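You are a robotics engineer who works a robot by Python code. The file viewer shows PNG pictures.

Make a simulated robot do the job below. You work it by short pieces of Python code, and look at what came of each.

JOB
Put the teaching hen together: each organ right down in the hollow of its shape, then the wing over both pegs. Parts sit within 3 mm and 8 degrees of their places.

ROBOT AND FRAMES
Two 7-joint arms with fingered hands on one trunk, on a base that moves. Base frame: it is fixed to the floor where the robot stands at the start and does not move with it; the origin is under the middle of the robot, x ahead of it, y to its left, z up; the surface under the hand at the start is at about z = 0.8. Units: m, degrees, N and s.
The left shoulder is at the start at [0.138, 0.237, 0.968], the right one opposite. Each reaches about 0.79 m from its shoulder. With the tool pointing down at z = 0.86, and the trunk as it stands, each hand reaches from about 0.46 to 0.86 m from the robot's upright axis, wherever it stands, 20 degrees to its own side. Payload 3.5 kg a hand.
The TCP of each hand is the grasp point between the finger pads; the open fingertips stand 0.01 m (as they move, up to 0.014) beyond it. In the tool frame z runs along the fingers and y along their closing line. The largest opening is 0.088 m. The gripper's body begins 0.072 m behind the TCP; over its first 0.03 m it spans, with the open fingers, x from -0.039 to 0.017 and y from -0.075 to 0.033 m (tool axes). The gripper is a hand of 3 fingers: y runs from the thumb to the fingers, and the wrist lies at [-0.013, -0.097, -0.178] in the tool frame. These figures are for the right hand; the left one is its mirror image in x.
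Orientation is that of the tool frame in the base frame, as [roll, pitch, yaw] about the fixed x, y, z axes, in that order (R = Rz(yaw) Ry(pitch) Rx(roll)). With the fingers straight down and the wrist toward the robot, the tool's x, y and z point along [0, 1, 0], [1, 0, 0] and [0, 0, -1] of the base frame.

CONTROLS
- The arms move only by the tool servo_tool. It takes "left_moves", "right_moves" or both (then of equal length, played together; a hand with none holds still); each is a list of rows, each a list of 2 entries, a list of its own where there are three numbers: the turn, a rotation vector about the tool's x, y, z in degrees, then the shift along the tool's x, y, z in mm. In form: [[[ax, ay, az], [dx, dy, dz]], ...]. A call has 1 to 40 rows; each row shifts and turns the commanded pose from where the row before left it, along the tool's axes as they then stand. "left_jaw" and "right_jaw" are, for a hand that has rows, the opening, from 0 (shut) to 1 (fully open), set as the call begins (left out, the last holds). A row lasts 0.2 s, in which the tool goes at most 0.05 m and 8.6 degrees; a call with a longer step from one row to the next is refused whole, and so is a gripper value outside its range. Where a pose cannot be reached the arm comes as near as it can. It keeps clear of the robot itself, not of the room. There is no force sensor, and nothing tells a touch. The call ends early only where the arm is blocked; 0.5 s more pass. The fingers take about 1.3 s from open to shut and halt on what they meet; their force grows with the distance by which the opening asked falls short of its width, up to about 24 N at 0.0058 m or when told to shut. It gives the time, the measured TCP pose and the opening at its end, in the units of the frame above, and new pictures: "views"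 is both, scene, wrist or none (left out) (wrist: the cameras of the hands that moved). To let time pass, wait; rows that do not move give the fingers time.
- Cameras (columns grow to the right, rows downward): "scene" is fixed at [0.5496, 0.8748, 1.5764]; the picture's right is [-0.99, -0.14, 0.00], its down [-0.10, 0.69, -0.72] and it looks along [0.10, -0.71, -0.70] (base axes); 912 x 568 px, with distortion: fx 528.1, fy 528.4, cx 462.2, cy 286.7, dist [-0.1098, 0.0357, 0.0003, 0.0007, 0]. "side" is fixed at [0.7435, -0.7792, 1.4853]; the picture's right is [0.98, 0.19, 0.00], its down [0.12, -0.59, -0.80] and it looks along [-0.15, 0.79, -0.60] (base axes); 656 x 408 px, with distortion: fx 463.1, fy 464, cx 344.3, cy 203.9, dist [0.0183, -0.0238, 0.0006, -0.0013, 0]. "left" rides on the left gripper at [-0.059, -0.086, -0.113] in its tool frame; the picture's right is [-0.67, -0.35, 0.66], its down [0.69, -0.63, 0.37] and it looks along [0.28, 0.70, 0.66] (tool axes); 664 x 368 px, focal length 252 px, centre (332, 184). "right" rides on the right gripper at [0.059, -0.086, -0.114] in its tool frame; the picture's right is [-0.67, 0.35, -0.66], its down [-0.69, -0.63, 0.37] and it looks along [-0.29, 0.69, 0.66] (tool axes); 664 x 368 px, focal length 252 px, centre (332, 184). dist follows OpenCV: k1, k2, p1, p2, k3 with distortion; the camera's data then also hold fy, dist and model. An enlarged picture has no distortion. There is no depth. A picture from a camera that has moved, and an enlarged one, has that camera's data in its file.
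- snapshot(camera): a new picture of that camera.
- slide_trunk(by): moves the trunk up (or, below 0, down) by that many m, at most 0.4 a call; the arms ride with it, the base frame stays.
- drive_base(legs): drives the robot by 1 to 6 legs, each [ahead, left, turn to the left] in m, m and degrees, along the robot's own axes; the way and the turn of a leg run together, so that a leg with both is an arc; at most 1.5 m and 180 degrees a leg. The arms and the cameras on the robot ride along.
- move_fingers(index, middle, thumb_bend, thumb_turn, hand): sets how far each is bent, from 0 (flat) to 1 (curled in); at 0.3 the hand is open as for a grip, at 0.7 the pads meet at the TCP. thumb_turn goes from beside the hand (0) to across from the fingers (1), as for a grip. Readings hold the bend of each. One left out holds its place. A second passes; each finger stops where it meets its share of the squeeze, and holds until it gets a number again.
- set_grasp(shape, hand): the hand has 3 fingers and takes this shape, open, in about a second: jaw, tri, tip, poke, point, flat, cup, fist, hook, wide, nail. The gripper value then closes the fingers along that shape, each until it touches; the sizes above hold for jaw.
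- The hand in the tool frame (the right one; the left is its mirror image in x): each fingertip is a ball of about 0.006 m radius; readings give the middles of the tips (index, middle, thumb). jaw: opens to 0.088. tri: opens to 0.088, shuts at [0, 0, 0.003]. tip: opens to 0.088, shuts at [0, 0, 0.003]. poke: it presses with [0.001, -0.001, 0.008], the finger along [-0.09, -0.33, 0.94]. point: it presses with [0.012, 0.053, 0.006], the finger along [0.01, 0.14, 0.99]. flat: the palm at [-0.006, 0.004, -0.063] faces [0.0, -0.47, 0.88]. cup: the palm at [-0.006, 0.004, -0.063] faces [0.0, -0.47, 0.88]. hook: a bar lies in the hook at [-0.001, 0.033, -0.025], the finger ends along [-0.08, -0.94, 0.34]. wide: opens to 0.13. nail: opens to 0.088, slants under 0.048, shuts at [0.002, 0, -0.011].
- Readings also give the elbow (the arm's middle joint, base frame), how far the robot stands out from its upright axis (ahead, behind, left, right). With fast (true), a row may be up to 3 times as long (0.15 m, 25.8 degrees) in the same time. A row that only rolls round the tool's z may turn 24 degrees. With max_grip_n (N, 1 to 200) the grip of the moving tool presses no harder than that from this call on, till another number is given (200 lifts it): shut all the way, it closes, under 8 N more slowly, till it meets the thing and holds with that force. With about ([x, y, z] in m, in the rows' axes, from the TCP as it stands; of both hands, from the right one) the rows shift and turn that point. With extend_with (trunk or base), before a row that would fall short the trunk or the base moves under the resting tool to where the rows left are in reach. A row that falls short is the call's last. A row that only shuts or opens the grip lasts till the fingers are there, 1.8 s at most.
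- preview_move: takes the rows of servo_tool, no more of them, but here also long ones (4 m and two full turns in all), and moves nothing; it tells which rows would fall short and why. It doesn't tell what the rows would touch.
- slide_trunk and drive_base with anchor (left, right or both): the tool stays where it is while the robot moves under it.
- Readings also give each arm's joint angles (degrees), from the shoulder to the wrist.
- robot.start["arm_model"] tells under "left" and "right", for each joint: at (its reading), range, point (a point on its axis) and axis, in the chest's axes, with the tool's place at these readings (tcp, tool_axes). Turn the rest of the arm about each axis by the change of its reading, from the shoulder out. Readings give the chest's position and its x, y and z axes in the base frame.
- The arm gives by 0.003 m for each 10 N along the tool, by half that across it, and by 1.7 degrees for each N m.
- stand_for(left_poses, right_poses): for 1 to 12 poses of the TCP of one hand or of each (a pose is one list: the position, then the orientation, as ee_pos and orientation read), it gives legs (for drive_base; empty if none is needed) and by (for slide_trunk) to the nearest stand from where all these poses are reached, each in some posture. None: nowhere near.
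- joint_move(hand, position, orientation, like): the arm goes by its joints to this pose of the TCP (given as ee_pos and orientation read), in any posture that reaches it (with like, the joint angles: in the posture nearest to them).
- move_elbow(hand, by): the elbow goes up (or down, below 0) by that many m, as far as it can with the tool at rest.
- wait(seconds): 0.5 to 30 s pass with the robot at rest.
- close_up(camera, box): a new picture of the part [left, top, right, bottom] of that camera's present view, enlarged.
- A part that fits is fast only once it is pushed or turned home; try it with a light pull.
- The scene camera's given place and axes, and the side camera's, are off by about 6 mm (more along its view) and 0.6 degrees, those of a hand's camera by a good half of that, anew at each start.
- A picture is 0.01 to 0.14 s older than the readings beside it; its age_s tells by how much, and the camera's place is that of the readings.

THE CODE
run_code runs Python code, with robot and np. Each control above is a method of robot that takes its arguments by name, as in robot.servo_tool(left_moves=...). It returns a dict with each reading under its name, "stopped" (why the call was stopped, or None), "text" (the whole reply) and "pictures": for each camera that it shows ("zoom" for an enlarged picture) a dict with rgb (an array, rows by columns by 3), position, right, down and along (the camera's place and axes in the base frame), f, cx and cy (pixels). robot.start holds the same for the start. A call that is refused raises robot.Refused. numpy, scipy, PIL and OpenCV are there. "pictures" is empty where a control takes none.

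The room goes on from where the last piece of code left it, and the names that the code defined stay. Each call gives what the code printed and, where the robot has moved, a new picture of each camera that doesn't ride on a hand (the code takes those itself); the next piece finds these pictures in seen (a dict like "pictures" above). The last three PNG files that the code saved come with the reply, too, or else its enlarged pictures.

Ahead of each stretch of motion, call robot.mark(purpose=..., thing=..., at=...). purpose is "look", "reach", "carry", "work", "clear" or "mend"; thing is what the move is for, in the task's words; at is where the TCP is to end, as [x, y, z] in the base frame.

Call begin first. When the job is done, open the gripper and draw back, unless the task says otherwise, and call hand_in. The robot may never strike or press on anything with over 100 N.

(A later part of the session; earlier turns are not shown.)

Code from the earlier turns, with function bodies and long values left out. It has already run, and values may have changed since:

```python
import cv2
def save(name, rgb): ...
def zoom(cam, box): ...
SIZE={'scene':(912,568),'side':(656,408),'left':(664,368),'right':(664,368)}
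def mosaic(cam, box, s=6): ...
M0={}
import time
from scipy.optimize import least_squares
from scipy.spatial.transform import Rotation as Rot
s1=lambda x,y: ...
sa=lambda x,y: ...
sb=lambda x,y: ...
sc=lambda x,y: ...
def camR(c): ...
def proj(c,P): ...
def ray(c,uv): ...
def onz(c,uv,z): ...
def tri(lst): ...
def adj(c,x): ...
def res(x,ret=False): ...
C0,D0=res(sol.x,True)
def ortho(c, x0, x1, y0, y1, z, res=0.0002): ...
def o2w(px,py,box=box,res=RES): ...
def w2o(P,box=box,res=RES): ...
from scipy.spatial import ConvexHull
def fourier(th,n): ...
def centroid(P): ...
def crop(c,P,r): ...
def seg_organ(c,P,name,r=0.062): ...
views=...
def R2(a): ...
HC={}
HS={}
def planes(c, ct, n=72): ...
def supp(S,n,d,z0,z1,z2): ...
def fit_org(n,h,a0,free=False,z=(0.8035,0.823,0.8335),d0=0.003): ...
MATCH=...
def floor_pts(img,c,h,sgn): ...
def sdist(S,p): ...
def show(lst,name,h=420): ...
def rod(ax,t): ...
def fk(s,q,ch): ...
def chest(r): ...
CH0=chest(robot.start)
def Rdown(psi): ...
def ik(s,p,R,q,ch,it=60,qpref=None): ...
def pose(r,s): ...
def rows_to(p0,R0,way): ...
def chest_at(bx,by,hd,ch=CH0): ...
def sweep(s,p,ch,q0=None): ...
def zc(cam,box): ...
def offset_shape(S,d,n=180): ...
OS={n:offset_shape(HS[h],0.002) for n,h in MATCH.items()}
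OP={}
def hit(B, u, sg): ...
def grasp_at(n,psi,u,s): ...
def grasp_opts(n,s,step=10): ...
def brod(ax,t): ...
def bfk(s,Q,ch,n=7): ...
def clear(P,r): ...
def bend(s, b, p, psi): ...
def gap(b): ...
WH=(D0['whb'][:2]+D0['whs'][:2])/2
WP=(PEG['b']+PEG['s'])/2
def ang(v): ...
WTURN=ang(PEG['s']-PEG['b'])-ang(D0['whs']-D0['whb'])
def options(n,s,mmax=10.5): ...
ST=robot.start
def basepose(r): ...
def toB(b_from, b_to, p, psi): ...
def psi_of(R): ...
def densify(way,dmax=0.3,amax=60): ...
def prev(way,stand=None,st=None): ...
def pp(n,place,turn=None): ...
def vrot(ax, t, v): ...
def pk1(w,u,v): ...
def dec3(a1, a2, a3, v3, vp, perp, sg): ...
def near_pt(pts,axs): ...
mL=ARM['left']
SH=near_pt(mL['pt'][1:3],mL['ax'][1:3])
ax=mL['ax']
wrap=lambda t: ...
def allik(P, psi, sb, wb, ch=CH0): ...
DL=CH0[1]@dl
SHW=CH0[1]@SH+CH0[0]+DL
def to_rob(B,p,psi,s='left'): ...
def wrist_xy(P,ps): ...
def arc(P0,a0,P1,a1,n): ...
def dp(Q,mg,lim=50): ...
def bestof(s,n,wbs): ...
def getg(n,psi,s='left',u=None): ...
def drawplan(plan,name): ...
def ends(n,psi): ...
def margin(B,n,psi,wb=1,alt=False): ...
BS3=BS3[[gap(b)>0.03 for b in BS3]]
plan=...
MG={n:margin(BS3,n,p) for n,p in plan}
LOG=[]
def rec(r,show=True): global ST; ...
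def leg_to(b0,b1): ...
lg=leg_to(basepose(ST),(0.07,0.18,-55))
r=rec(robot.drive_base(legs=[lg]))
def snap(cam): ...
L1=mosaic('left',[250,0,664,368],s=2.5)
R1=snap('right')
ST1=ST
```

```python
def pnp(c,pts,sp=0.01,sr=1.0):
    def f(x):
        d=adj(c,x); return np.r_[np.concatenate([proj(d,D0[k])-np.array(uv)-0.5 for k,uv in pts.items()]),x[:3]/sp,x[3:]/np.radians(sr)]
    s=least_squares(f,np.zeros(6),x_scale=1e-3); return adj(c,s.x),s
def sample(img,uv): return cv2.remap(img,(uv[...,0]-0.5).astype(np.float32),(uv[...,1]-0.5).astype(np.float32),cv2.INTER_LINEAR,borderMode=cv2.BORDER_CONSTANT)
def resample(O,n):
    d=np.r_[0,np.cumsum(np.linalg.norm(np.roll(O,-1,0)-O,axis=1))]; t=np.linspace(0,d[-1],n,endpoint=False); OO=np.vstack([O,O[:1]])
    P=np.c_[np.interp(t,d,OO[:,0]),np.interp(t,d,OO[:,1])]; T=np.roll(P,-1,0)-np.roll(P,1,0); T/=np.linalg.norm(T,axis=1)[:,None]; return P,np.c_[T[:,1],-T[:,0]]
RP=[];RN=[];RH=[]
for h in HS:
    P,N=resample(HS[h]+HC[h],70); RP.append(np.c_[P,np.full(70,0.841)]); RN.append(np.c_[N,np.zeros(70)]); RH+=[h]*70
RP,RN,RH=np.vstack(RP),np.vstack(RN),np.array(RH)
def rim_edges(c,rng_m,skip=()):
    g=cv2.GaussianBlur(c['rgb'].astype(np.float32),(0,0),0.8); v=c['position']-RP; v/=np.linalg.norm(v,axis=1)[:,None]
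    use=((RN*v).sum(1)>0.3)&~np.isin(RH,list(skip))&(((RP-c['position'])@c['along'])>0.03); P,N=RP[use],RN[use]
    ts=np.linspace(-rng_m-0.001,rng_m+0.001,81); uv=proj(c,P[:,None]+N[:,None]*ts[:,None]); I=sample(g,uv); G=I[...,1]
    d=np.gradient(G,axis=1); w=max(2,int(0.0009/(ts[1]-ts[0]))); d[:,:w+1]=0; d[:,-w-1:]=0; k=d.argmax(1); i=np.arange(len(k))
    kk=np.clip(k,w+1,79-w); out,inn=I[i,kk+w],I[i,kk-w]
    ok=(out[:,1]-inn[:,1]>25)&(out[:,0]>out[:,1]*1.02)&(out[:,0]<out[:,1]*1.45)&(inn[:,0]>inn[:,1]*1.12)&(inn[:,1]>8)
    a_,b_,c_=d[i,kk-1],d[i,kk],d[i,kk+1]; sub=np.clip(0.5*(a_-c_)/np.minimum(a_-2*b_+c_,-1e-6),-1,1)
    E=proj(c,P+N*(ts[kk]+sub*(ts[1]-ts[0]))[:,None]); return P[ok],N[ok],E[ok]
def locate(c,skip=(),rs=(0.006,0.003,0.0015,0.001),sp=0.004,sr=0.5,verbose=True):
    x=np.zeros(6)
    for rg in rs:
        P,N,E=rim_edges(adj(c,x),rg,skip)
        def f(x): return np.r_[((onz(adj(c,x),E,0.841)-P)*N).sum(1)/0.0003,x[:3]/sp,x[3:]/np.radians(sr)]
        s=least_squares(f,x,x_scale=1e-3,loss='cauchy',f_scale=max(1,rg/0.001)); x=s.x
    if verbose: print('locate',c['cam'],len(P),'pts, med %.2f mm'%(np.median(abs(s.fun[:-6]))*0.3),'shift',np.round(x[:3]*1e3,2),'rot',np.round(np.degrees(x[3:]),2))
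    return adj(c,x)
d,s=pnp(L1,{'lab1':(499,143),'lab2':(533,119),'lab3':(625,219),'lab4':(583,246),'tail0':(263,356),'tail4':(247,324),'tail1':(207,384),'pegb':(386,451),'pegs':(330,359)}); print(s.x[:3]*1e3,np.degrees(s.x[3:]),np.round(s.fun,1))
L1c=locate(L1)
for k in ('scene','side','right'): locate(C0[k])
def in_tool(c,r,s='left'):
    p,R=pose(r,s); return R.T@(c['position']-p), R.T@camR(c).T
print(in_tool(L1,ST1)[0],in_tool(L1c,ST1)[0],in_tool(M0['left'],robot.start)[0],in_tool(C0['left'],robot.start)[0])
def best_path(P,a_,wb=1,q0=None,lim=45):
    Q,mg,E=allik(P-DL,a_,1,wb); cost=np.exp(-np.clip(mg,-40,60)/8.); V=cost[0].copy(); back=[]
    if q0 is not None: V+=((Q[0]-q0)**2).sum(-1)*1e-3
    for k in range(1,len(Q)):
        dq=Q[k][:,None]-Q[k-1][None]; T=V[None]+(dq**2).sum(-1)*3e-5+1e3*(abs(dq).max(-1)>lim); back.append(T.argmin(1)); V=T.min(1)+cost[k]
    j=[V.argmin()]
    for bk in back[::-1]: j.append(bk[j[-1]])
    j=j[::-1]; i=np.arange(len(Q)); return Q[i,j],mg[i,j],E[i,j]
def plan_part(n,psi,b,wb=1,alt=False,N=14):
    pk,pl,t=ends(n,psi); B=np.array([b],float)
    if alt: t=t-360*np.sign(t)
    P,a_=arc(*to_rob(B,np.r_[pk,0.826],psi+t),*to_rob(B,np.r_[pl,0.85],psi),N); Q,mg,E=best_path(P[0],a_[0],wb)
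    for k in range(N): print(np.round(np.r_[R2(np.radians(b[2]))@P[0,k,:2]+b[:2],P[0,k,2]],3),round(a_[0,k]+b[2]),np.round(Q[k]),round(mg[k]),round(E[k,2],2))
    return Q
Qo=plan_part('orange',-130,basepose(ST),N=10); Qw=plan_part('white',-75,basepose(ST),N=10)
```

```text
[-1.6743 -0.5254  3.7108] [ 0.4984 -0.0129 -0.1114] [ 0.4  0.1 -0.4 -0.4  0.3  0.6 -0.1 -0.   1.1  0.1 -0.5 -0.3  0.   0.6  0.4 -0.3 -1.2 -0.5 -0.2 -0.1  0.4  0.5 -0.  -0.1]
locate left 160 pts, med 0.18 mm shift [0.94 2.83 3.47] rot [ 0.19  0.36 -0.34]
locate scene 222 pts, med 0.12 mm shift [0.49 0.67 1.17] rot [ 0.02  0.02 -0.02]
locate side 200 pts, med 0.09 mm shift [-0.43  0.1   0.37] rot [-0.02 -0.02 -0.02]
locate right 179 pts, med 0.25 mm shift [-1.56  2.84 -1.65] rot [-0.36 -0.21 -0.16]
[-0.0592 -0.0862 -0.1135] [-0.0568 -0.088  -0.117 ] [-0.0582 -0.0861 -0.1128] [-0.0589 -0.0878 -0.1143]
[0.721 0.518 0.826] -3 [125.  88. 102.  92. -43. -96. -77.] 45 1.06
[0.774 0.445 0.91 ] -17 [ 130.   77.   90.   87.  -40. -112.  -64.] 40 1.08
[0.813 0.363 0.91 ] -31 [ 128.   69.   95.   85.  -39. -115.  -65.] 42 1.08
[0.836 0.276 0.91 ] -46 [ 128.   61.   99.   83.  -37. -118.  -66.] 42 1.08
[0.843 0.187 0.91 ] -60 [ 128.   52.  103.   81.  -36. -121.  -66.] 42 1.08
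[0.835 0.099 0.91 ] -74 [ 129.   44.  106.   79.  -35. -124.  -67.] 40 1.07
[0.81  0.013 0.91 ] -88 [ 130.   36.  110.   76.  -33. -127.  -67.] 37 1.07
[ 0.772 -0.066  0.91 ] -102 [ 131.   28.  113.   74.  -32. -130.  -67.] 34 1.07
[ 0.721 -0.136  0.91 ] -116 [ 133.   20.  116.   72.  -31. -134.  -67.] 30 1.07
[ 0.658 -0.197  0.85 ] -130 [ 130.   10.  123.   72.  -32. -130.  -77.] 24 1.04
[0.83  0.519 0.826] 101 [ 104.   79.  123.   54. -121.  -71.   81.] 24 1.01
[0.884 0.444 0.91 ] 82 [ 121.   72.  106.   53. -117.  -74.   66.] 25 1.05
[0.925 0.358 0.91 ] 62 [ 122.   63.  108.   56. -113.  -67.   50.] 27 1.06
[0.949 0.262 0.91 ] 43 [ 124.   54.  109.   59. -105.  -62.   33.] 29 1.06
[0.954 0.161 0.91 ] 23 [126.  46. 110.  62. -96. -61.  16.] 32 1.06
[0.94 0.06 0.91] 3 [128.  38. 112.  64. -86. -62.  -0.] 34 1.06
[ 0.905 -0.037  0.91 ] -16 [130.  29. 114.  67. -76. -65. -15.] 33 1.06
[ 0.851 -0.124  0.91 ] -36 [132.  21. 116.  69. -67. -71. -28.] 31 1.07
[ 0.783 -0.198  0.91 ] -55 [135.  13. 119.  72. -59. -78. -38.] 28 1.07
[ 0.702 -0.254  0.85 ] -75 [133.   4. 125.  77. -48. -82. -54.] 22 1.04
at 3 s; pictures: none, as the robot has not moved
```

```python
_allik=allik
SIDE=[0]
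def allik(P,psi,sb,wb,ch=CH0):
    Q,mg,E=_allik(P,psi,sb,wb,ch)
    if SIDE[0]: mg=np.where(Q[...,2]*SIDE[0]>0,mg,-99)
    return Q,mg,E
b=basepose(ST)
for side in(-1,1):
    SIDE[0]=side
    for wb in(1,-1):
        print('q3 sign',side,'wb',wb,'here:',{n:int(max(margin(b[None],n,p,wb)[0],margin(b[None],n,p,wb,True)[0] if n in('white','tan','purple') else -99)) for n,p in plan})
        B=np.array([[-0.06,0.07,-55],[-0.09,0.03,-50],[-0.03,-0.12,-30]])
        print('      A:',{n:np.maximum(margin(B,n,p,wb),margin(B,n,p,wb,True) if n in('white','tan','purple') else -99).astype(int).tolist() for n,p in plan[2:]})
SIDE[0]=0
for n,p in(('orange',-130),('white',-75)): print(n,prev(pp(n,p)))
q3=zc('side',[420,20,656,260]); q4=zc('scene',[200,90,420,568])
```

```text
q3 sign -1 wb 1 here: {'orange': -99, 'white': -99, 'brown': -99, 'tan': -99, 'red': -99, 'pink': -99, 'blue': -99, 'yellow': -99, 'purple': -99, 'wing': -99}
      A: {'brown': [-99, -99, -16], 'tan': [-99, -99, -99], 'red': [-99, -99, -99], 'pink': [-99, 23, 31], 'blue': [-99, -99, -99], 'yellow': [-99, -99, -99], 'purple': [-99, -99, -99], 'wing': [-99, -99, -99]}
q3 sign -1 wb -1 here: {'orange': -99, 'white': -99, 'brown': -99, 'tan': -99, 'red': -99, 'pink': -99, 'blue': -99, 'yellow': -99, 'purple': -99, 'wing': -99}
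      A: {'brown': [-99, -99, 17], 'tan': [-99, -99, -99], 'red': [-99, -99, -99], 'pink': [-99, 9, 20], 'blue': [-99, -99, -99], 'yellow': [-99, -99, -99], 'purple': [-99, -99, -99], 'wing': [-99, -99, -99]}
q3 sign 1 wb 1 here: {'orange': 24, 'white': 22, 'brown': 11, 'tan': 8, 'red': -99, 'pink': 12, 'blue': -99, 'yellow': -50, 'purple': -99, 'wing': -99}
      A: {'brown': [25, 13, 16], 'tan': [35, 28, 24], 'red': [24, 33, 28], 'pink': [29, 23, 22], 'blue': [16, 17, -1], 'yellow': [20, 29, 26], 'purple': [6, 11, 8], 'wing': [18, 25, 13]}
q3 sign 1 wb -1 here: {'orange': 24, 'white': 15, 'brown': 3, 'tan': 8, 'red': -99, 'pink': -11, 'blue': -99, 'yellow': -50, 'purple': -99, 'wing': -99}
      A: {'brown': [10, 2, -5], 'tan': [23, 22, 19], 'red': [24, 33, 28], 'pink': [4, -4, -15], 'blue': [-99, -56, -43], 'yellow': [20, 29, 26], 'purple': [21, 11, 13], 'wing': [7, 6, -6]}
orange ok
white ok
at 3 s; pictures: scene, side, 125_zoom.png, 126_zoom.png
```

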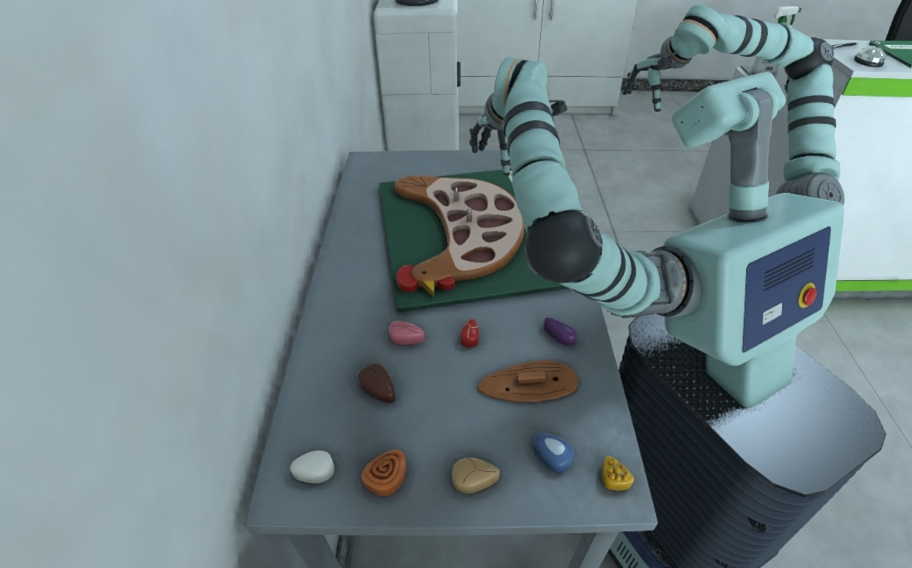

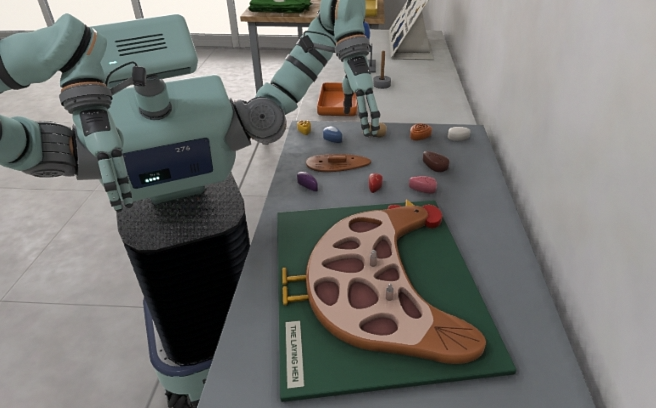

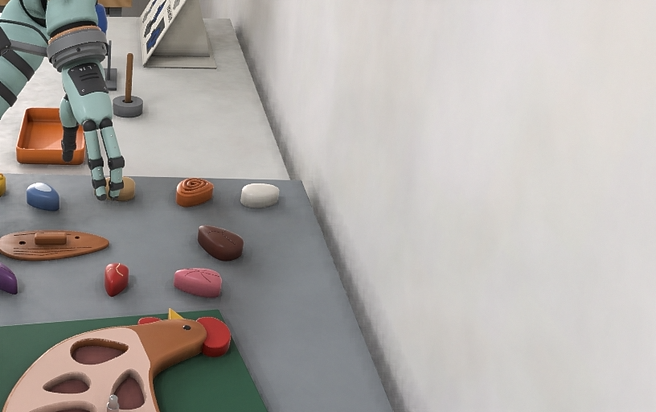

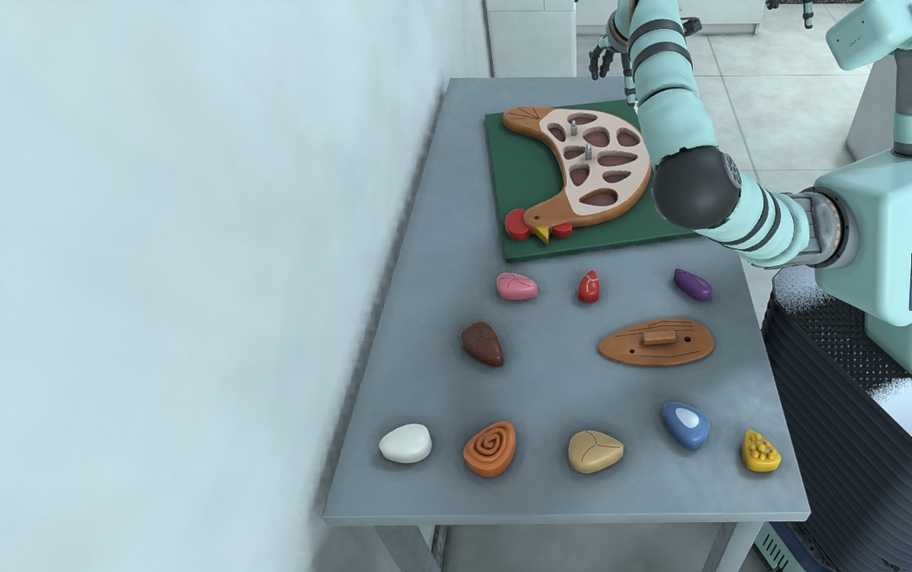

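```python
from scipy.interpolate import BSpline
def curve(ctrl,vmax=0.042,wmax=7.5,acc=4,dec=5):
    C=np.array([np.r_[p,a_] for p,a_ in ctrl],float); k=min(3,len(C)-1); kn=np.r_[[0]*k,np.linspace(0,1,len(C)-k+1),[1]*k]
    X=BSpline(kn,C,k)(np.linspace(0,1,600)); d=np.diff(X,axis=0)
    s=np.r_[0,np.cumsum(np.maximum(np.linalg.norm(d[:,:3],axis=1)/vmax,abs(d[:,3])/wmax)+1e-9)]
    for n in range(1,80):
        i=np.arange(n); v=np.minimum(1,np.minimum((i+1)/acc,(n-i)/dec))
        if v.sum()>=s[-1]: break
    t=np.cumsum(v)/v.sum()*s[-1]; Y=np.stack([np.interp(t,s,X[:,j]) for j in range(4)],1)
    return [(y[:3],y[3]) for y in Y]
def cur(near=None):
    p,R=pose(ST,'left'); a_=psi_of(R)
    if near is not None: a_+=360*round((near-a_)/360)
    return p,a_
def mkrows(way,level=True,tilt=None):
    p0,R0=pose(ST,'left'); E=Rot.from_matrix(R0@Rdown(psi_of(R0)).T).as_rotvec(); n=len(way)
    E1=(np.zeros(3) if tilt is None else np.asarray(tilt)) if level else E
    return rows_to(p0,R0,[(p,Rot.from_rotvec(E+(E1-E)*(i+1)/n).as_matrix()@Rdown(a_)) for i,(p,a_) in enumerate(way)])
def go(way,jaw=None,check=True,level=True,tilt=None,**kw):
    rows=mkrows(way,level,tilt); assert len(rows)<=40,len(rows)
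    if check:
        t=robot.preview_move(left_moves=rows)['text'].split('\n')[0]
        if 'short' in t: print('NOT RUN:',t); return None
    if jaw is not None: kw['left_jaw']=float(jaw)
    print(len(rows),'rows to',np.round(way[-1][0],4),round(way[-1][1],1))
    return rec(robot.servo_tool(left_moves=rows,**kw))
V=lambda *x:np.array(x,float)
print(prev(pp('orange',-130)+pp('white',-75)))
pk,pl,t=ends('orange',-130); ps=-130+t; print(pk,pl,ps)
p0,a0=cur()
way=curve([(p0,a0),(V(0.70,0.2,1.05),-35),(V(pk[0],pk[1]-0.03,0.97),ps-3),(V(*pk,0.872),ps)])
robot.mark(purpose='reach',thing='orange organ (gut)',at=[*pk,0.826])
r=go(way)
```

```text
SHORT at [ 0.7  -0.26  0.91] psi -75: (row 18: joint 2 at its end (1 is at the shoulder); short by 0.028 m and 6.0 degrees; another posture of the a
[0.7212 0.5183] [ 0.6581 -0.1967] -3.3381835574538172
18 rows to [0.7212 0.5183 0.872 ] -3.3
t 8.8 stopped stopped in row 17 (left hand): the arm was blocked; the commanded pose is now the measured one | L [0.7205, 0.4999, 0.9032] [-179.7, 0.1, 84.5] w 0.0879 | q [-22.2, 50.3, 105.2, 96.4, 113.2, -136.1, 45.4] elbow [0.4408, 0.4854, 0.865] | base [0.0673, 0.1777, -54.9]
   ["left joints allow a turn about the tool's z of: [70.0, -100.0]", 'stopped in row 17 (left hand): the arm was blocked; the commanded pose is now the measured one']
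at 9 s; pictures: scene, side
```

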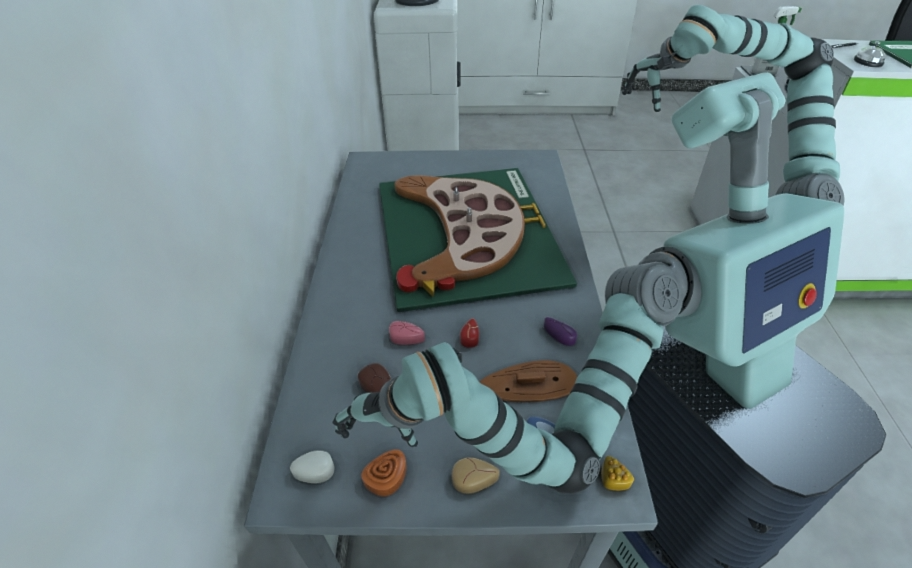

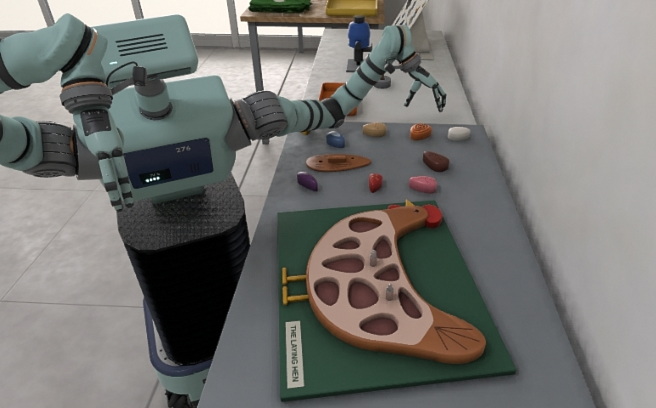

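```python
q1=zc('scene',[450,340,680,520]); q2=zc('side',[250,60,420,185])
print(ST['text'])
r=robot.preview_move(left_moves=[[[0,0,0],[0,0,-50]]]); print(r.keys(), r['text'])
```

```text
time_s: 8.8
left_ee_pos: [0.7205, 0.4999, 0.9032]
left_orientation: [-179.7, 0.1, 84.5]
left_gripper_width: 0.0879
left_shape: jaw
left_bend: [0.3, 0.3, 0.3, 0.97]
left_fingertips: [[-0.0048, 0.0488, 0.0019], [0.0081, 0.0504, 0.0029], [0.0006, -0.0501, 0.0008]]
left_joint angles: [-22.2, 50.3, 105.2, 96.4, 113.2, -136.1, 45.4]
left_elbow: [0.4408, 0.4854, 0.865]
right_ee_pos: [0.3002, -0.2766, 1.0896]
right_orientation: [-179.8, 0.1, 35.3]
right_gripper_width: 0.0875
right_shape: jaw
right_bend: [0.3, 0.3, 0.3, 0.97]
right_fingertips: [[0.0048, 0.049, 0.0018], [-0.0091, 0.0514, 0.0031], [0.0006, -0.05, 0.0008]]
right_joint angles: [154.3, 62.8, -84.4, 103.5, -115.7, 109.9, -141.9]
right_elbow: [-0.0328, -0.2902, 1.199]
left joints allow a turn about the tool's z of: [70.0, -100.0]
trunk travel left (down, up): [-0.075, 0.38]
robot x, y, heading: [0.0673, 0.1777, -54.9]
stands out: [0.573, 0.245, 0.778, 0.411]
chest position: [0.1164, 0.1137, 0.978]
chest axes: [[0.5355, -0.7583, -0.3718], [0.8165, 0.5774, -0.0016], [0.2159, -0.3027, 0.9283]]
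stopped in row 17 (left hand): the arm was blocked; the commanded pose is now the measured one
dict_keys(['stopped', 'text', 'every row is in reach', 'left fingertips at the last pose, as now bent (base frame)', 'pictures']) every row is in reach
left fingertips at the last pose, as now bent (base frame): [[0.768, 0.491, 0.952], [0.771, 0.505, 0.951], [0.67, 0.505, 0.954]]
at 9 s; pictures: scene, side, 132_zoom.png, 133_zoom.png
```

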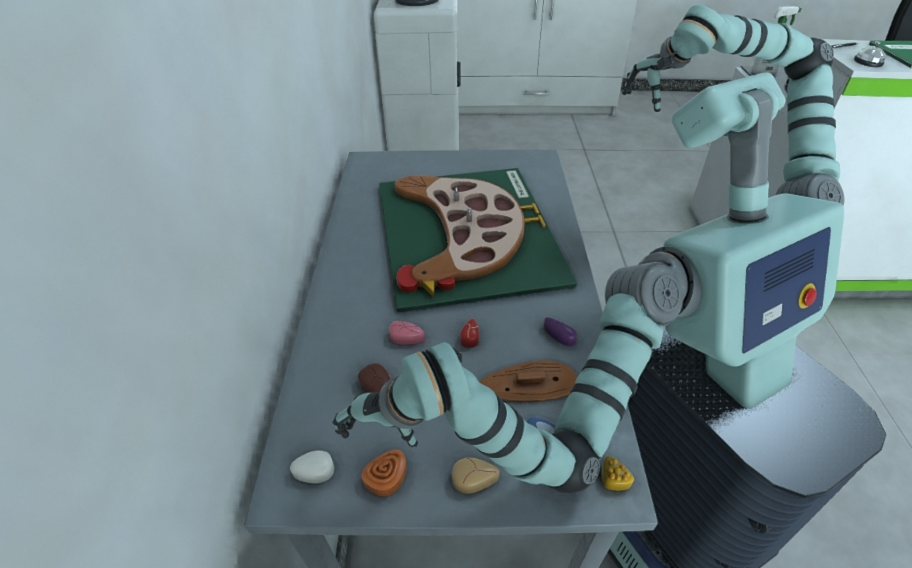

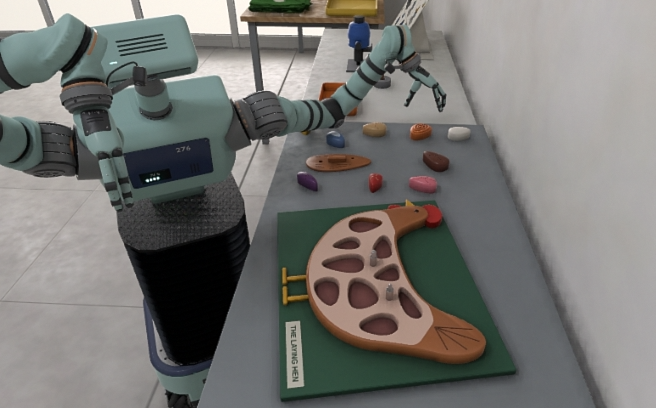

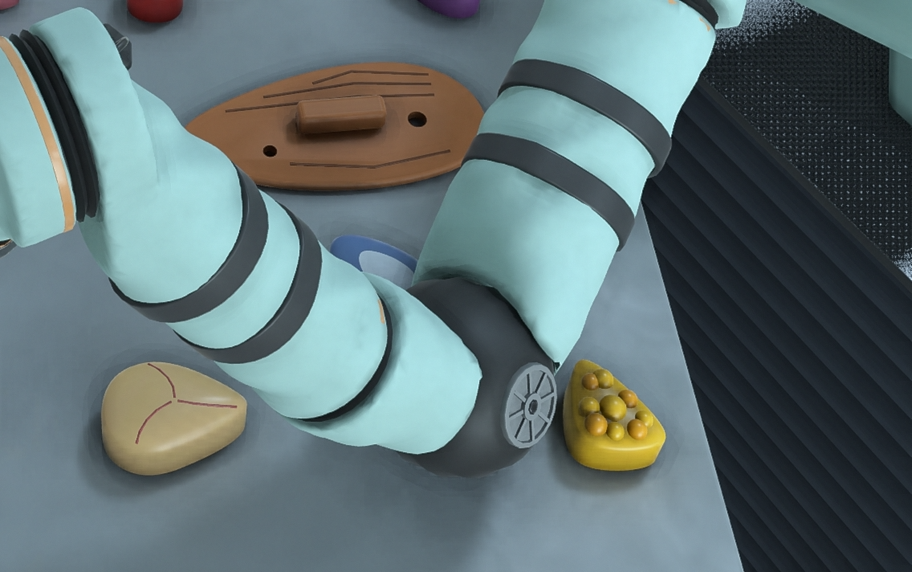

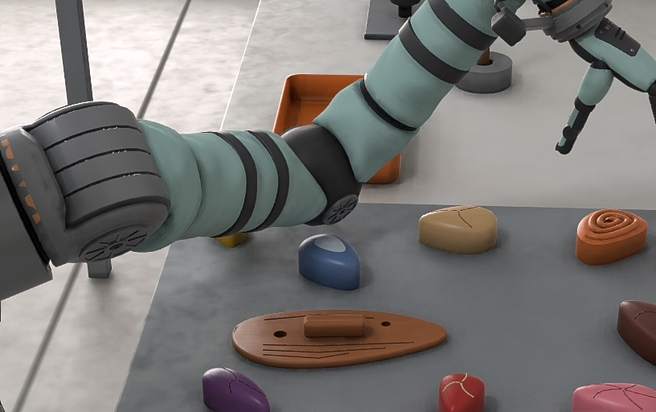

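```python
CH1=chest(ST1); q_s=np.radians(ST1['left_joint angles']); q_e=np.array(ST['left_joint angles']); lo,hi=mL['rng'].T; mid=(lo+hi)/2; half=(hi-lo)/2
def sim(q,way,ch,w=np.ones(7),kn=0.0,pw=1,sub=6,qref=None,verbose=False):
    q=q.copy(); p0,R0,_,_=fk('left',q,ch); a0=psi_of(R0); a0+=360*round((way[0][1]-a0)/360); out=[]
    for p1,a1 in way:
        for t in np.arange(1,sub+1)/sub:
            p,R=p0+(p1-p0)*t,Rdown(a0+(a1-a0)*t)
            for it in range(3):
                pp_,RR,pts,axs=fk('left',q,ch); e=np.r_[p-pp_,0.25*Rot.from_matrix(R@RR.T).as_rotvec()]
                J=np.vstack([np.cross(axs,pp_-pts).T,0.25*axs.T]); ww=w.copy()
                u=(q-mid)/half; g=-kn*np.sign(u)*abs(u)**pw if qref is None else -kn*(q-qref)
                if it: g=g*0
                for _ in range(3):
                    Jw=J*ww; Ji=(Jw.T@np.linalg.inv(Jw@Jw.T+1e-5*np.eye(6))); dq=ww*(Ji@e+(np.eye(7)-Ji@Jw)@g)
                    bad=((q+dq<lo)|(q+dq>hi))&(ww>0)
                    if not bad.any(): break
                    ww[bad]=0
                q=np.clip(q+dq,lo,hi)
        p0,a0=p1,a1; pp_,RR,pts,axs=fk('left',q,ch); out.append(np.r_[np.degrees(q),pts[3],np.linalg.norm(pp_-p1)])
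        if verbose: print(np.round(out[-1][:7]),np.round(out[-1][7:],3))
    return np.array(out)
print(q_e)
for kn,pw in((0,1),(0.003,1),(0.01,1),(0.03,1),(0.1,1),(0.01,3),(0.03,3),(0.1,3),(0.1,7)):
    o=sim(q_s,way[:14],CH1,kn=kn,pw=pw); print(kn,pw,np.round(o[-1,:7]),np.round(o[-1,7:],3))
o=sim(q_s,way,CH1,verbose=True)
```

```text
[ -22.2   50.3  105.2   96.4  113.2 -136.1   45.4]
0 1 [ 151.  147.  -71.   72.  135. -157.   55.] [0.501 0.45  0.968 0.057]
0.003 1 [ 151.  147.  -71.   71.  123. -148.   46.] [0.502 0.449 0.967 0.062]
0.01 1 [ 151.  147.  -71.   72.  135. -157.   55.] [0.502 0.45  0.967 0.057]
0.03 1 [ 151.  147.  -72.   71.  123. -147.   46.] [0.502 0.449 0.967 0.062]
0.1 1 [ 151.  147.  -72.   71.  122. -147.   45.] [0.502 0.449 0.967 0.062]
0.01 3 [ 151.  147.  -71.   72.  135. -157.   55.] [0.502 0.45  0.967 0.057]
0.03 3 [ 151.  147.  -71.   72.  135. -157.   55.] [0.502 0.45  0.967 0.057]
0.1 3 [ 151.  147.  -71.   71.  125. -152.   49.] [0.502 0.449 0.966 0.061]
0.1 7 [ 151.  147.  -71.   72.  135. -157.   55.] [0.502 0.45  0.967 0.057]
[ 63. 139. -14. 112. 150. -82.  49.] [0.488 0.375 1.169 0.   ]
[ 68. 141. -20. 113. 150. -83.  48.] [0.481 0.387 1.164 0.   ]
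[ 74. 143. -28. 114. 149. -82.  46.] [0.468 0.403 1.158 0.   ]
[ 82. 147. -37. 115. 148. -83.  44.] [0.452 0.421 1.147 0.   ]
[ 93. 147. -46. 116. 145. -89.  47.] [0.453 0.441 1.118 0.   ]
[107. 147. -55. 117. 142. -99.  51.] [0.458 0.457 1.081 0.   ]
[ 123.  147.  -64.  116.  140. -112.   58.] [0.47  0.464 1.035 0.   ]
[ 146.  147.  -73.  115.  142. -134.   70.] [0.496 0.454 0.978 0.   ]
[ 160.  147.  -78.  112.  150. -157.   83.] [0.517 0.436 0.947 0.01 ]
[ 160.  147.  -78.  104.  150. -157.   78.] [0.516 0.436 0.947 0.031]
[ 160.  147.  -77.   97.  150. -157.   74.] [0.516 0.436 0.948 0.05 ]
[ 160.  147.  -77.   91.  150. -157.   74.] [0.516 0.436 0.948 0.073]
[ 151.  147.  -72.   81.  135. -157.   61.] [0.502 0.45  0.967 0.055]
[ 151.  147.  -71.   72.  135. -157.   55.] [0.501 0.45  0.968 0.057]
[ 151.  147.  -70.   63.  117. -145.   38.] [0.501 0.45  0.968 0.064]
[ 151.  147.  -68.   58.  115. -145.   34.] [0.501 0.45  0.968 0.065]
[ 151.  147.  -68.   55.  114. -145.   32.] [0.5   0.451 0.968 0.068]
[ 151.  147.  -67.   54.  113. -145.   30.] [0.5   0.451 0.968 0.069]
at 9 s; pictures: none, as the robot has not moved
```

```python
PHI=np.radians(np.arange(-130,230,8.))
def make_ch(z): return (np.array([0,0,z]),np.eye(3))
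CHP=[CH0]; 
def set_ch(ch,q1=90):
    global DL,SHW
    CHP[0]=ch; dl=mL['pt'][0]+vrot(ax[0],np.array(np.radians(q1)-mL['q0'][0]),SH-mL['pt'][0])-SH; DL=ch[1]@dl; SHW=ch[1]@SH+ch[0]+DL
def allik(P,psi,sb,wb,ch=None):
    Q,mg,E=_allik(P,psi,sb,wb,CHP[0])
    if SIDE[0]: mg=np.where(Q[...,2]*SIDE[0]>0,mg,-99)
    return Q,mg,E
OP['blue']=OP['blue']+[0.012,-0.033,0]
BS4=np.array([[x,y,h] for x in np.arange(-0.02,0.24,0.04) for y in np.arange(-0.15,0.4,0.06) for h in range(-100,11,15)]); BS4=BS4[[gap(b)>0.03 for b in BS4]]; print(len(BS4))
t0=time.time(); MM={}
for z in(1.13,1.19,1.25):
    set_ch(make_ch(z))
    for wb in(1,-1):
        MG={n:np.maximum(margin(BS4,n,p,wb),margin(BS4,n,p,wb,True) if n in('white','tan','purple') else -99) for n,p in plan}; MM[z,wb]=MG
        print('z',z,'wb',wb,'max',{n:int(MG[n].max()) for n in MG})
        for grp in (['orange','white'],['brown','tan','red','pink','blue','yellow','purple','wing']):
            v=np.clip([MG[n] for n in grp],-10,20).sum(0)+0.01*np.mean([MG[n] for n in grp],0)
            for i in np.argsort(-v)[:2]: print('    ',BS4[i],round(gap(BS4[i]),3),' '.join('%s:%d'%(n,MG[n][i]) for n in MG))
print(time.time()-t0)
```

```text
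287
z 1.13 wb 1 max {'orange': 22, 'white': 25, 'brown': 23, 'tan': 38, 'red': 50, 'pink': 32, 'blue': 30, 'yellow': 26, 'purple': 20, 'wing': 20}
     [  0.1    0.15 -55.  ] 0.031 orange:19 white:18 brown:-2 tan:11 red:-99 pink:4 blue:-99 yellow:-99 purple:-99 wing:-99
     [  0.1    0.21 -70.  ] 0.054 orange:12 white:25 brown:0 tan:13 red:-99 pink:11 blue:-99 yellow:-99 purple:-99 wing:-99
     [ -0.02   0.03 -70.  ] 0.198 orange:-99 white:-99 brown:23 tan:20 red:24 pink:31 blue:17 yellow:8 purple:9 wing:14
     [ -0.02  -0.03 -55.  ] 0.175 orange:-99 white:-99 brown:16 tan:28 red:22 pink:25 blue:7 yellow:8 purple:13 wing:20
z 1.13 wb -1 max {'orange': 22, 'white': 17, 'brown': 28, 'tan': 31, 'red': 28, 'pink': 30, 'blue': 25, 'yellow': 23, 'purple': 26, 'wing': 25}
     [  0.1    0.15 -55.  ] 0.031 orange:19 white:17 brown:6 tan:11 red:-99 pink:20 blue:-99 yellow:-99 purple:-99 wing:-99
     [  0.14   0.09 -70.  ] 0.031 orange:15 white:16 brown:-6 tan:0 red:-99 pink:-2 blue:-14 yellow:-12 purple:-99 wing:-99
     [  0.1   -0.15 -10.  ] 0.044 orange:-99 white:-99 brown:14 tan:29 red:5 pink:21 blue:2 yellow:8 purple:11 wing:21
     [  0.06  -0.15 -25.  ] 0.084 orange:-99 white:-99 brown:14 tan:25 red:13 pink:16 blue:-1 yellow:14 purple:26 wing:2
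z 1.19 wb 1 max {'orange': 28, 'white': 15, 'brown': 28, 'tan': 36, 'red': 48, 'pink': 32, 'blue': 31, 'yellow': 27, 'purple': 24, 'wing': 26}
     [  0.1    0.21 -70.  ] 0.054 orange:16 white:15 brown:-4 tan:11 red:-99 pink:11 blue:-99 yellow:-25 purple:-99 wing:-99
     [  0.1    0.27 -85.  ] 0.058 orange:17 white:14 brown:-3 tan:8 red:-99 pink:19 blue:-99 yellow:-99 purple:-99 wing:-99
     [  0.02  -0.03 -55.  ] 0.135 orange:-99 white:-99 brown:20 tan:32 red:22 pink:32 blue:4 yellow:16 purple:20 wing:15
     [ -0.02   0.03 -70.  ] 0.198 orange:-99 white:-99 brown:13 tan:25 red:22 pink:23 blue:6 yellow:10 purple:17 wing:14
z 1.19 wb -1 max {'orange': 24, 'white': 15, 'brown': 32, 'tan': 35, 'red': 28, 'pink': 32, 'blue': 23, 'yellow': 20, 'purple': 27, 'wing': 29}
     [  0.1    0.21 -70.  ] 0.054 orange:16 white:15 brown:1 tan:1 red:-99 pink:18 blue:-99 yellow:-25 purple:-99 wing:-99
     [  0.1    0.27 -85.  ] 0.058 orange:17 white:14 brown:4 tan:-2 red:-99 pink:5 blue:-99 yellow:-56 purple:-99 wing:-99
     [  0.02  -0.09 -40.  ] 0.126 orange:-99 white:-99 brown:8 tan:18 red:17 pink:9 blue:0 yellow:14 purple:16 wing:12
     [  0.1   -0.15 -25.  ] 0.044 orange:-99 white:-99 brown:22 tan:28 red:9 pink:1 blue:-3 yellow:13 purple:27 wing:13
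z 1.25 wb 1 max {'orange': 23, 'white': -99, 'brown': 30, 'tan': 39, 'red': 47, 'pink': 32, 'blue': 36, 'yellow': 35, 'purple': 26, 'wing': 34}
     [  0.1    0.21 -85.  ] 0.067 orange:23 white:-99 brown:10 tan:20 red:7 pink:20 blue:-6 yellow:-99 purple:4 wing:4
     [  0.1    0.15 -70.  ] 0.062 orange:23 white:-99 brown:10 tan:20 red:7 pink:20 blue:0 yellow:-13 purple:2 wing:5
     [  0.06  -0.03 -55.  ] 0.096 orange:-99 white:-99 brown:16 tan:31 red:23 pink:31 blue:17 yellow:18 purple:22 wing:18
     [  0.06  -0.09 -40.  ] 0.086 orange:-99 white:-99 brown:11 tan:22 red:29 pink:25 blue:20 yellow:25 purple:20 wing:19
z 1.25 wb -1 max {'orange': 23, 'white': -99, 'brown': 31, 'tan': 34, 'red': 27, 'pink': 29, 'blue': 17, 'yellow': 21, 'purple': 25, 'wing': 25}
     [  0.1    0.21 -85.  ] 0.067 orange:23 white:-99 brown:17 tan:5 red:1 pink:14 blue:-6 yellow:-54 purple:4 wing:2
     [  0.1    0.15 -70.  ] 0.062 orange:23 white:-99 brown:17 tan:4 red:3 pink:14 blue:0 yellow:-13 purple:2 wing:3
     [  0.06  -0.09 -40.  ] 0.086 orange:-99 white:-99 brown:14 tan:22 red:12 pink:6 blue:0 yellow:12 purple:20 wing:21
     [  0.02  -0.03 -55.  ] 0.135 orange:-99 white:-99 brown:10 tan:15 red:15 pink:6 blue:1 yellow:12 purple:15 wing:20
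61.35233688354492
at 9 s; pictures: none, as the robot has not moved
```

```python
robot.mark(purpose='mend',thing='left elbow, which hangs just over the table',at=[0.72,0.50,1.10])
r=rec(robot.move_elbow(hand='left',by=0.07))
if r['left_elbow'][2]>0.90 and not r['stopped']:
    r=rec(robot.slide_trunk(by=0.2)); print(r['chest position'],r['chest axes'],r['trunk travel left (down, up)'],r['right_ee_pos'])
```

```text
t 10.0 stopped None | L [0.7204, 0.4998, 0.9035] [-179.7, 0.0, 84.5] w 0.0879 | q [-44.2, 46.4, 97.1, 96.7, 113.0, -104.8, 34.2] elbow [0.3829, 0.5242, 0.9294] | base [0.0674, 0.1777, -54.9]
t 13.0 stopped None | L [0.7221, 0.4994, 1.1026] [-179.9, -0.2, 84.5] w 0.0879 | q [-66.5, 58.8, 80.2, 99.9, 104.6, -82.1, 39.4] elbow [0.3595, 0.5932, 1.2074] | base [0.0673, 0.1777, -54.9]
[0.0669, 0.1846, 1.1973] [[0.5749, -0.8133, -0.0892], [0.8165, 0.5773, -0.0016], [0.0528, -0.0719, 0.996]] [-0.275, 0.18] [0.3019, -0.2786, 1.2868]
at 13 s; pictures: scene, side
```

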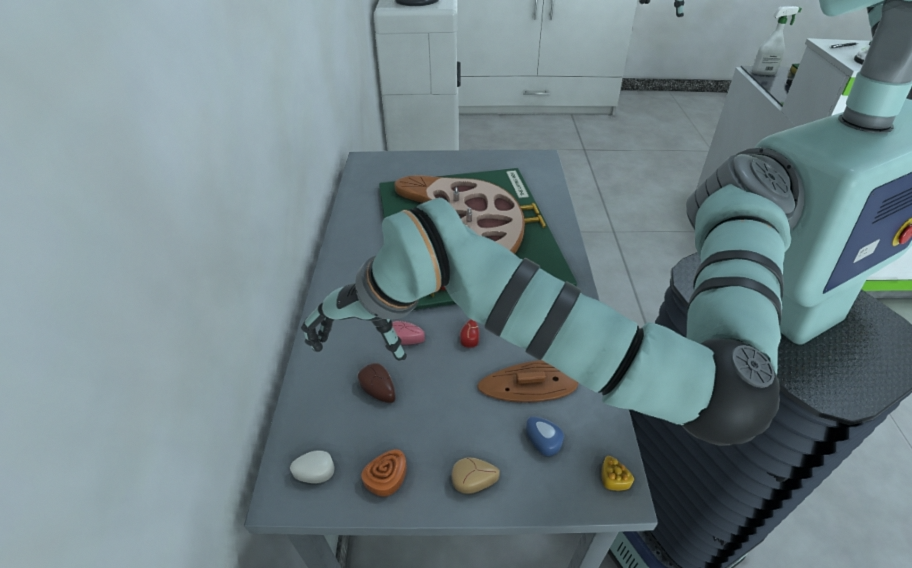

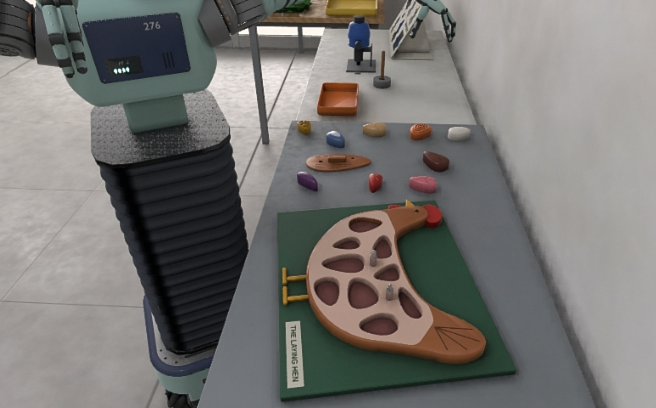

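```python
def fixcam(p):
    d=dict(p)
    if p['cam'] in('scene','side'):
        for k in('position','right','down','along'): d[k]=C0[p['cam']][k]
    return d
def undist_uv(cam,P):
    c=robot.start['pictures'][cam] if cam in('scene','side') else None
    d=dict(C0[cam]); d.update(f=1,cx=0,cy=0); x=proj(d,P); r2=(x**2).sum(-1); k=c['dist']
    return x*(1+k[0]*r2+k[1]*r2*r2)*c['f']+[c['cx'],c['cy']]
def look(cam,P,s=6):
    W,H=SIZE[cam]; u=undist_uv(cam,np.array(P,float)); w,h=W/s,H/s
    x0=np.clip(u[0]-w/2,0,W-w); y0=np.clip(u[1]-h/2,0,H-h)
    return fixcam(zoom(cam,[x0,y0,x0+w,y0+h]))
OM={n:dict(d=0.002,h1=0.0215,h2=0.0302) for n in MATCH}
for n in('orange','yellow'): OM[n].update(h1=0.020,h2=0.029)
ZT=0.8035
_oc={}
def omesh(n,d=None,h1=None,h2=None):
    m=OM[n]; d=m['d'] if d is None else d; h1=m['h1'] if h1 is None else h1; h2=m['h2'] if h2 is None else h2
    if n not in _oc: _oc[n]=resample(OS[n],120)
    S,N=_oc[n]; S=S-N*(d-0.002); rings=[np.c_[S,np.zeros(120)],np.c_[S,np.full(120,h1)]]
    for t in np.radians([15,30,45,60,75]): rings.append(np.c_[S*np.cos(t),np.full(120,h1+(h2-h1)*np.sin(t))])
    return np.vstack(rings)
def oR(x): return Rot.from_rotvec([x[4],x[5],0]).as_matrix()@Rot.from_euler('z',x[3]).as_matrix()
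def oworld(X,x): return X@oR(x).T+x[:3]
def sil(c,X,x,n=110):
    U=proj(c,oworld(X,x)); hv=ConvexHull(U).vertices; A,B=hv,np.roll(hv,-1); L=np.linalg.norm(U[B]-U[A],axis=1); d=np.r_[0,np.cumsum(L)]
    t=(np.arange(n)+0.5)/n*d[-1]; k=np.searchsorted(d,t)-1; f=(t-d[k])/L[k]; P=U[A[k]]*(1-f)[:,None]+U[B[k]]*f[:,None]
    T=(U[B[k]]-U[A[k]])/L[k][:,None]; N=np.c_[T[:,1],-T[:,0]]
    return P,N,A[k],B[k],f
def lab(c):
    if 'lab' not in c: c['lab']=cv2.cvtColor(cv2.GaussianBlur(c['rgb'],(0,0),0.7).astype(np.float32)/255,cv2.COLOR_RGB2Lab)
    return c['lab']
HUE={'pink':(0,28,12),'red':(32,22,15),'purple':(-42,25,9),'brown':(35,35,6),'tan':(85,25,9),'orange':(55,20,15),'blue':(-88,28,9),'yellow':(88,22,15),'wing':(55,22,10)}
def is_org(n,I):
    ch=np.hypot(I[...,1],I[...,2])
    if n=='white': return (ch<11)&(I[...,0]>33)
    h,w,cm=HUE[n]; return (abs((np.degrees(np.arctan2(I[...,2],I[...,1]))-h+180)%360-180)<w)&(ch>cm)
def edges(n,c,P,N,px,rg):
    R=max(2.0,rg/px); w=max(2.5,0.0007/px); ts=np.arange(-R-w-1,R+w+1.01,0.5); I=sample(lab(c),P[:,None]+N[:,None]*ts[:,None])
    g=np.linalg.norm(np.gradient(I,axis=1)*[0.8,1,1],axis=2); W=int(round(w*2)); o=is_org(n,I)
    inn=np.roll(I,W,1); out=np.roll(I,-W,1); oi=np.roll(o,W,1); ch=np.hypot(out[...,1],out[...,2])
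    finger=((out[...,1]<-7)&(ch>9)&(out[...,0]>35)&(out[...,2]>-7)&(out[...,2]<7))|((out[...,0]<22)&(ch<5)&(np.roll(out[...,0],-W,1)<24))|(out[...,0]<1)
    s=g*oi*np.exp(-0.5*(ts/R)**2); s[:,:W+1]=0; s[:,-W-1:]=0; k=np.clip(s.argmax(1),1,len(ts)-2); i=np.arange(len(k))
    a_,b_,c_=g[i,k-1],g[i,k],g[i,k+1]; sub=np.clip(0.5*(a_-c_)/np.minimum(a_-2*b_+c_,-1e-6),-1,1)
    ok=(s[i,k]>0.5)&(np.linalg.norm(inn[i,k]-out[i,k],axis=1)>8)&~finger[i,k]
    return ok,P+N*(ts[k]+0.5*sub)[:,None]
def track(n,cs,x0,sig=(0.01,0.01,0.01,0.2,0.05,0.05),rs=(0.004,0.002,0.0012,0.0008),shape=False,feat=(),name=None,verbose=True):
    x=np.r_[x0,OM[n]['d'],OM[n]['h1'],OM[n]['h2']]; xp=x.copy(); sg=np.r_[sig,[0.001,0.003,0.003] if shape else [1e-6]*3]
    for rg in rs:
        X=omesh(n,*x[6:]); data=[]
        for c in cs:
            px=abs((x[:3]-c['position'])@c['along'])/c['f']; P,N,A,B,f=sil(c,X,x); ok,E=edges(n,c,P,N,px,rg); data.append((c,px,N[ok],A[ok],B[ok],f[ok],E[ok]))
        def fun(x):
            Xw=oworld(omesh(n,*x[6:]),x); r=[]
            for c,px,N,A,B,f,E in data:
                U=proj(c,Xw); r.append((((U[A]*(1-f)[:,None]+U[B]*f[:,None])-E)*N).sum(1)*px/0.0003)
            return np.concatenate(r+[np.repeat((x-xp)/sg/3,9)])
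        s=least_squares(fun,x,x_scale=np.minimum(sg,[1e-3]*3+[0.03]*3+[1e-3]*3),loss='cauchy',f_scale=max(1,rg/0.0012)); x=s.x
    if verbose: print(n,'pose',np.round(x[:3]*1e3,1),'yaw %.1f tilt %.1f %.1f'%tuple(np.degrees(x[3:6])),'n',[len(d[2]) for d in data],'med %.2f mm'%(np.median(abs(s.fun[:-81]))*0.3),np.round(x[6:]*1e3,1) if shape else '')
    tiles=[]
    for c,px,N,A,B,f,E in data:
        P=sil(c,omesh(n,*x[6:]),x)[0]; cen=(P.max(0)+P.min(0))/2; R=np.ptp(P,axis=0).max()*0.72; TS=name[1] if name else 240; k=TS/(2*R)
        t=cv2.warpAffine(c['rgb'],np.array([[k,0,TS/2-k*(cen[0]-0.5)-0.5],[0,k,TS/2-k*(cen[1]-0.5)-0.5]]),(TS,TS),flags=cv2.INTER_CUBIC)
        cv2.polylines(t,[np.round(((P-cen)*k+TS/2-0.5)*8).astype(np.int32)],True,(0,255,0),1,cv2.LINE_AA,3)
        for e in E: cv2.circle(t,tuple(np.round((e-cen)*k+TS/2-0.5).astype(int)),1,(255,255,0),-1)
        tiles.append(t)
    if name: save(name[0],np.hstack(tiles))
    return x,tiles
B1=[look('scene',[0.42,0.44,0.82],5),look('side',[0.42,0.44,0.82],6)]
OX={}; tl=[]
OP['blue'][:2]=tri([(B1[0],proj(B1[0],V(0.472,0.41,0.82))),(B1[1],proj(B1[1],V(0.472,0.41,0.82)))])[:2]
for n in MATCH:
    cs=B1 if n=='blue' else [C0[c] for c in views[n]]
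    x=np.r_[OP[n][:2],ZT,np.radians(OP[n][2]),0,0]
    if n=='blue': x,_=track(n,cs,x,sig=(0.02,0.02,0.0002,0.4,1e-5,1e-5),rs=(0.012,0.008,0.006,0.004)); x=x[:6]
    x,t=track(n,cs,x,sig=(0.01,0.01,0.0003,0.2,1e-5,1e-5),shape=True); OX[n]=x; tl+=t[:3] if n in('white','blue','yellow','orange','tan') else []
while len(tl)%6: tl.append(np.zeros_like(tl[0]))
save('a.png',np.vstack([np.hstack(tl[i:i+6]) for i in range(0,len(tl),6)]))
```

```text
pink pose [747.6 227.  803.4] yaw 83.5 tilt 0.0 0.0 n [89, 110, 110, 103] med 0.25 mm [ 2.  22.5 30.5]
red pose [622.8 212.1 803.7] yaw 60.5 tilt 0.0 -0.0 n [96, 92, 109, 102] med 0.14 mm [ 2.3 21.3 30. ]
purple pose [450.4 184.9 803.4] yaw -154.1 tilt 0.0 -0.0 n [101, 96, 103] med 0.21 mm [ 1.8 20.4 30.3]
brown pose [773.  346.5 803.2] yaw -53.3 tilt 0.0 0.0 n [73, 108, 110] med 0.24 mm [ 2.3 21.4 29.6]
tan pose [583.4 498.9 803.1] yaw 168.5 tilt 0.0 0.0 n [102, 110] med 0.21 mm [ 2.3 21.5 30. ]
white pose [833.6 520.5 803.8] yaw 181.0 tilt 0.0 -0.0 n [105, 108] med 0.16 mm [ 1.3 20.3 30.8]
orange pose [718.8 513.4 803.8] yaw 126.6 tilt 0.0 0.0 n [90, 110, 110] med 0.25 mm [ 1.5 19.5 28.1]
blue pose [475.6 415.4 802.8] yaw 27.1 tilt 0.0 -0.0 n [105, 101] med 0.24 mm 
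blue pose [475.6 415.3 803. ] yaw 26.6 tilt 0.0 -0.0 n [108, 95] med 0.18 mm [ 1.8 20.8 30.6]
yellow pose [364.1 472.4 802.8] yaw 86.7 tilt -0.0 -0.0 n [93, 107] med 0.18 mm [ 2.  19.4 31.5]
at 13 s; pictures: a.png
```

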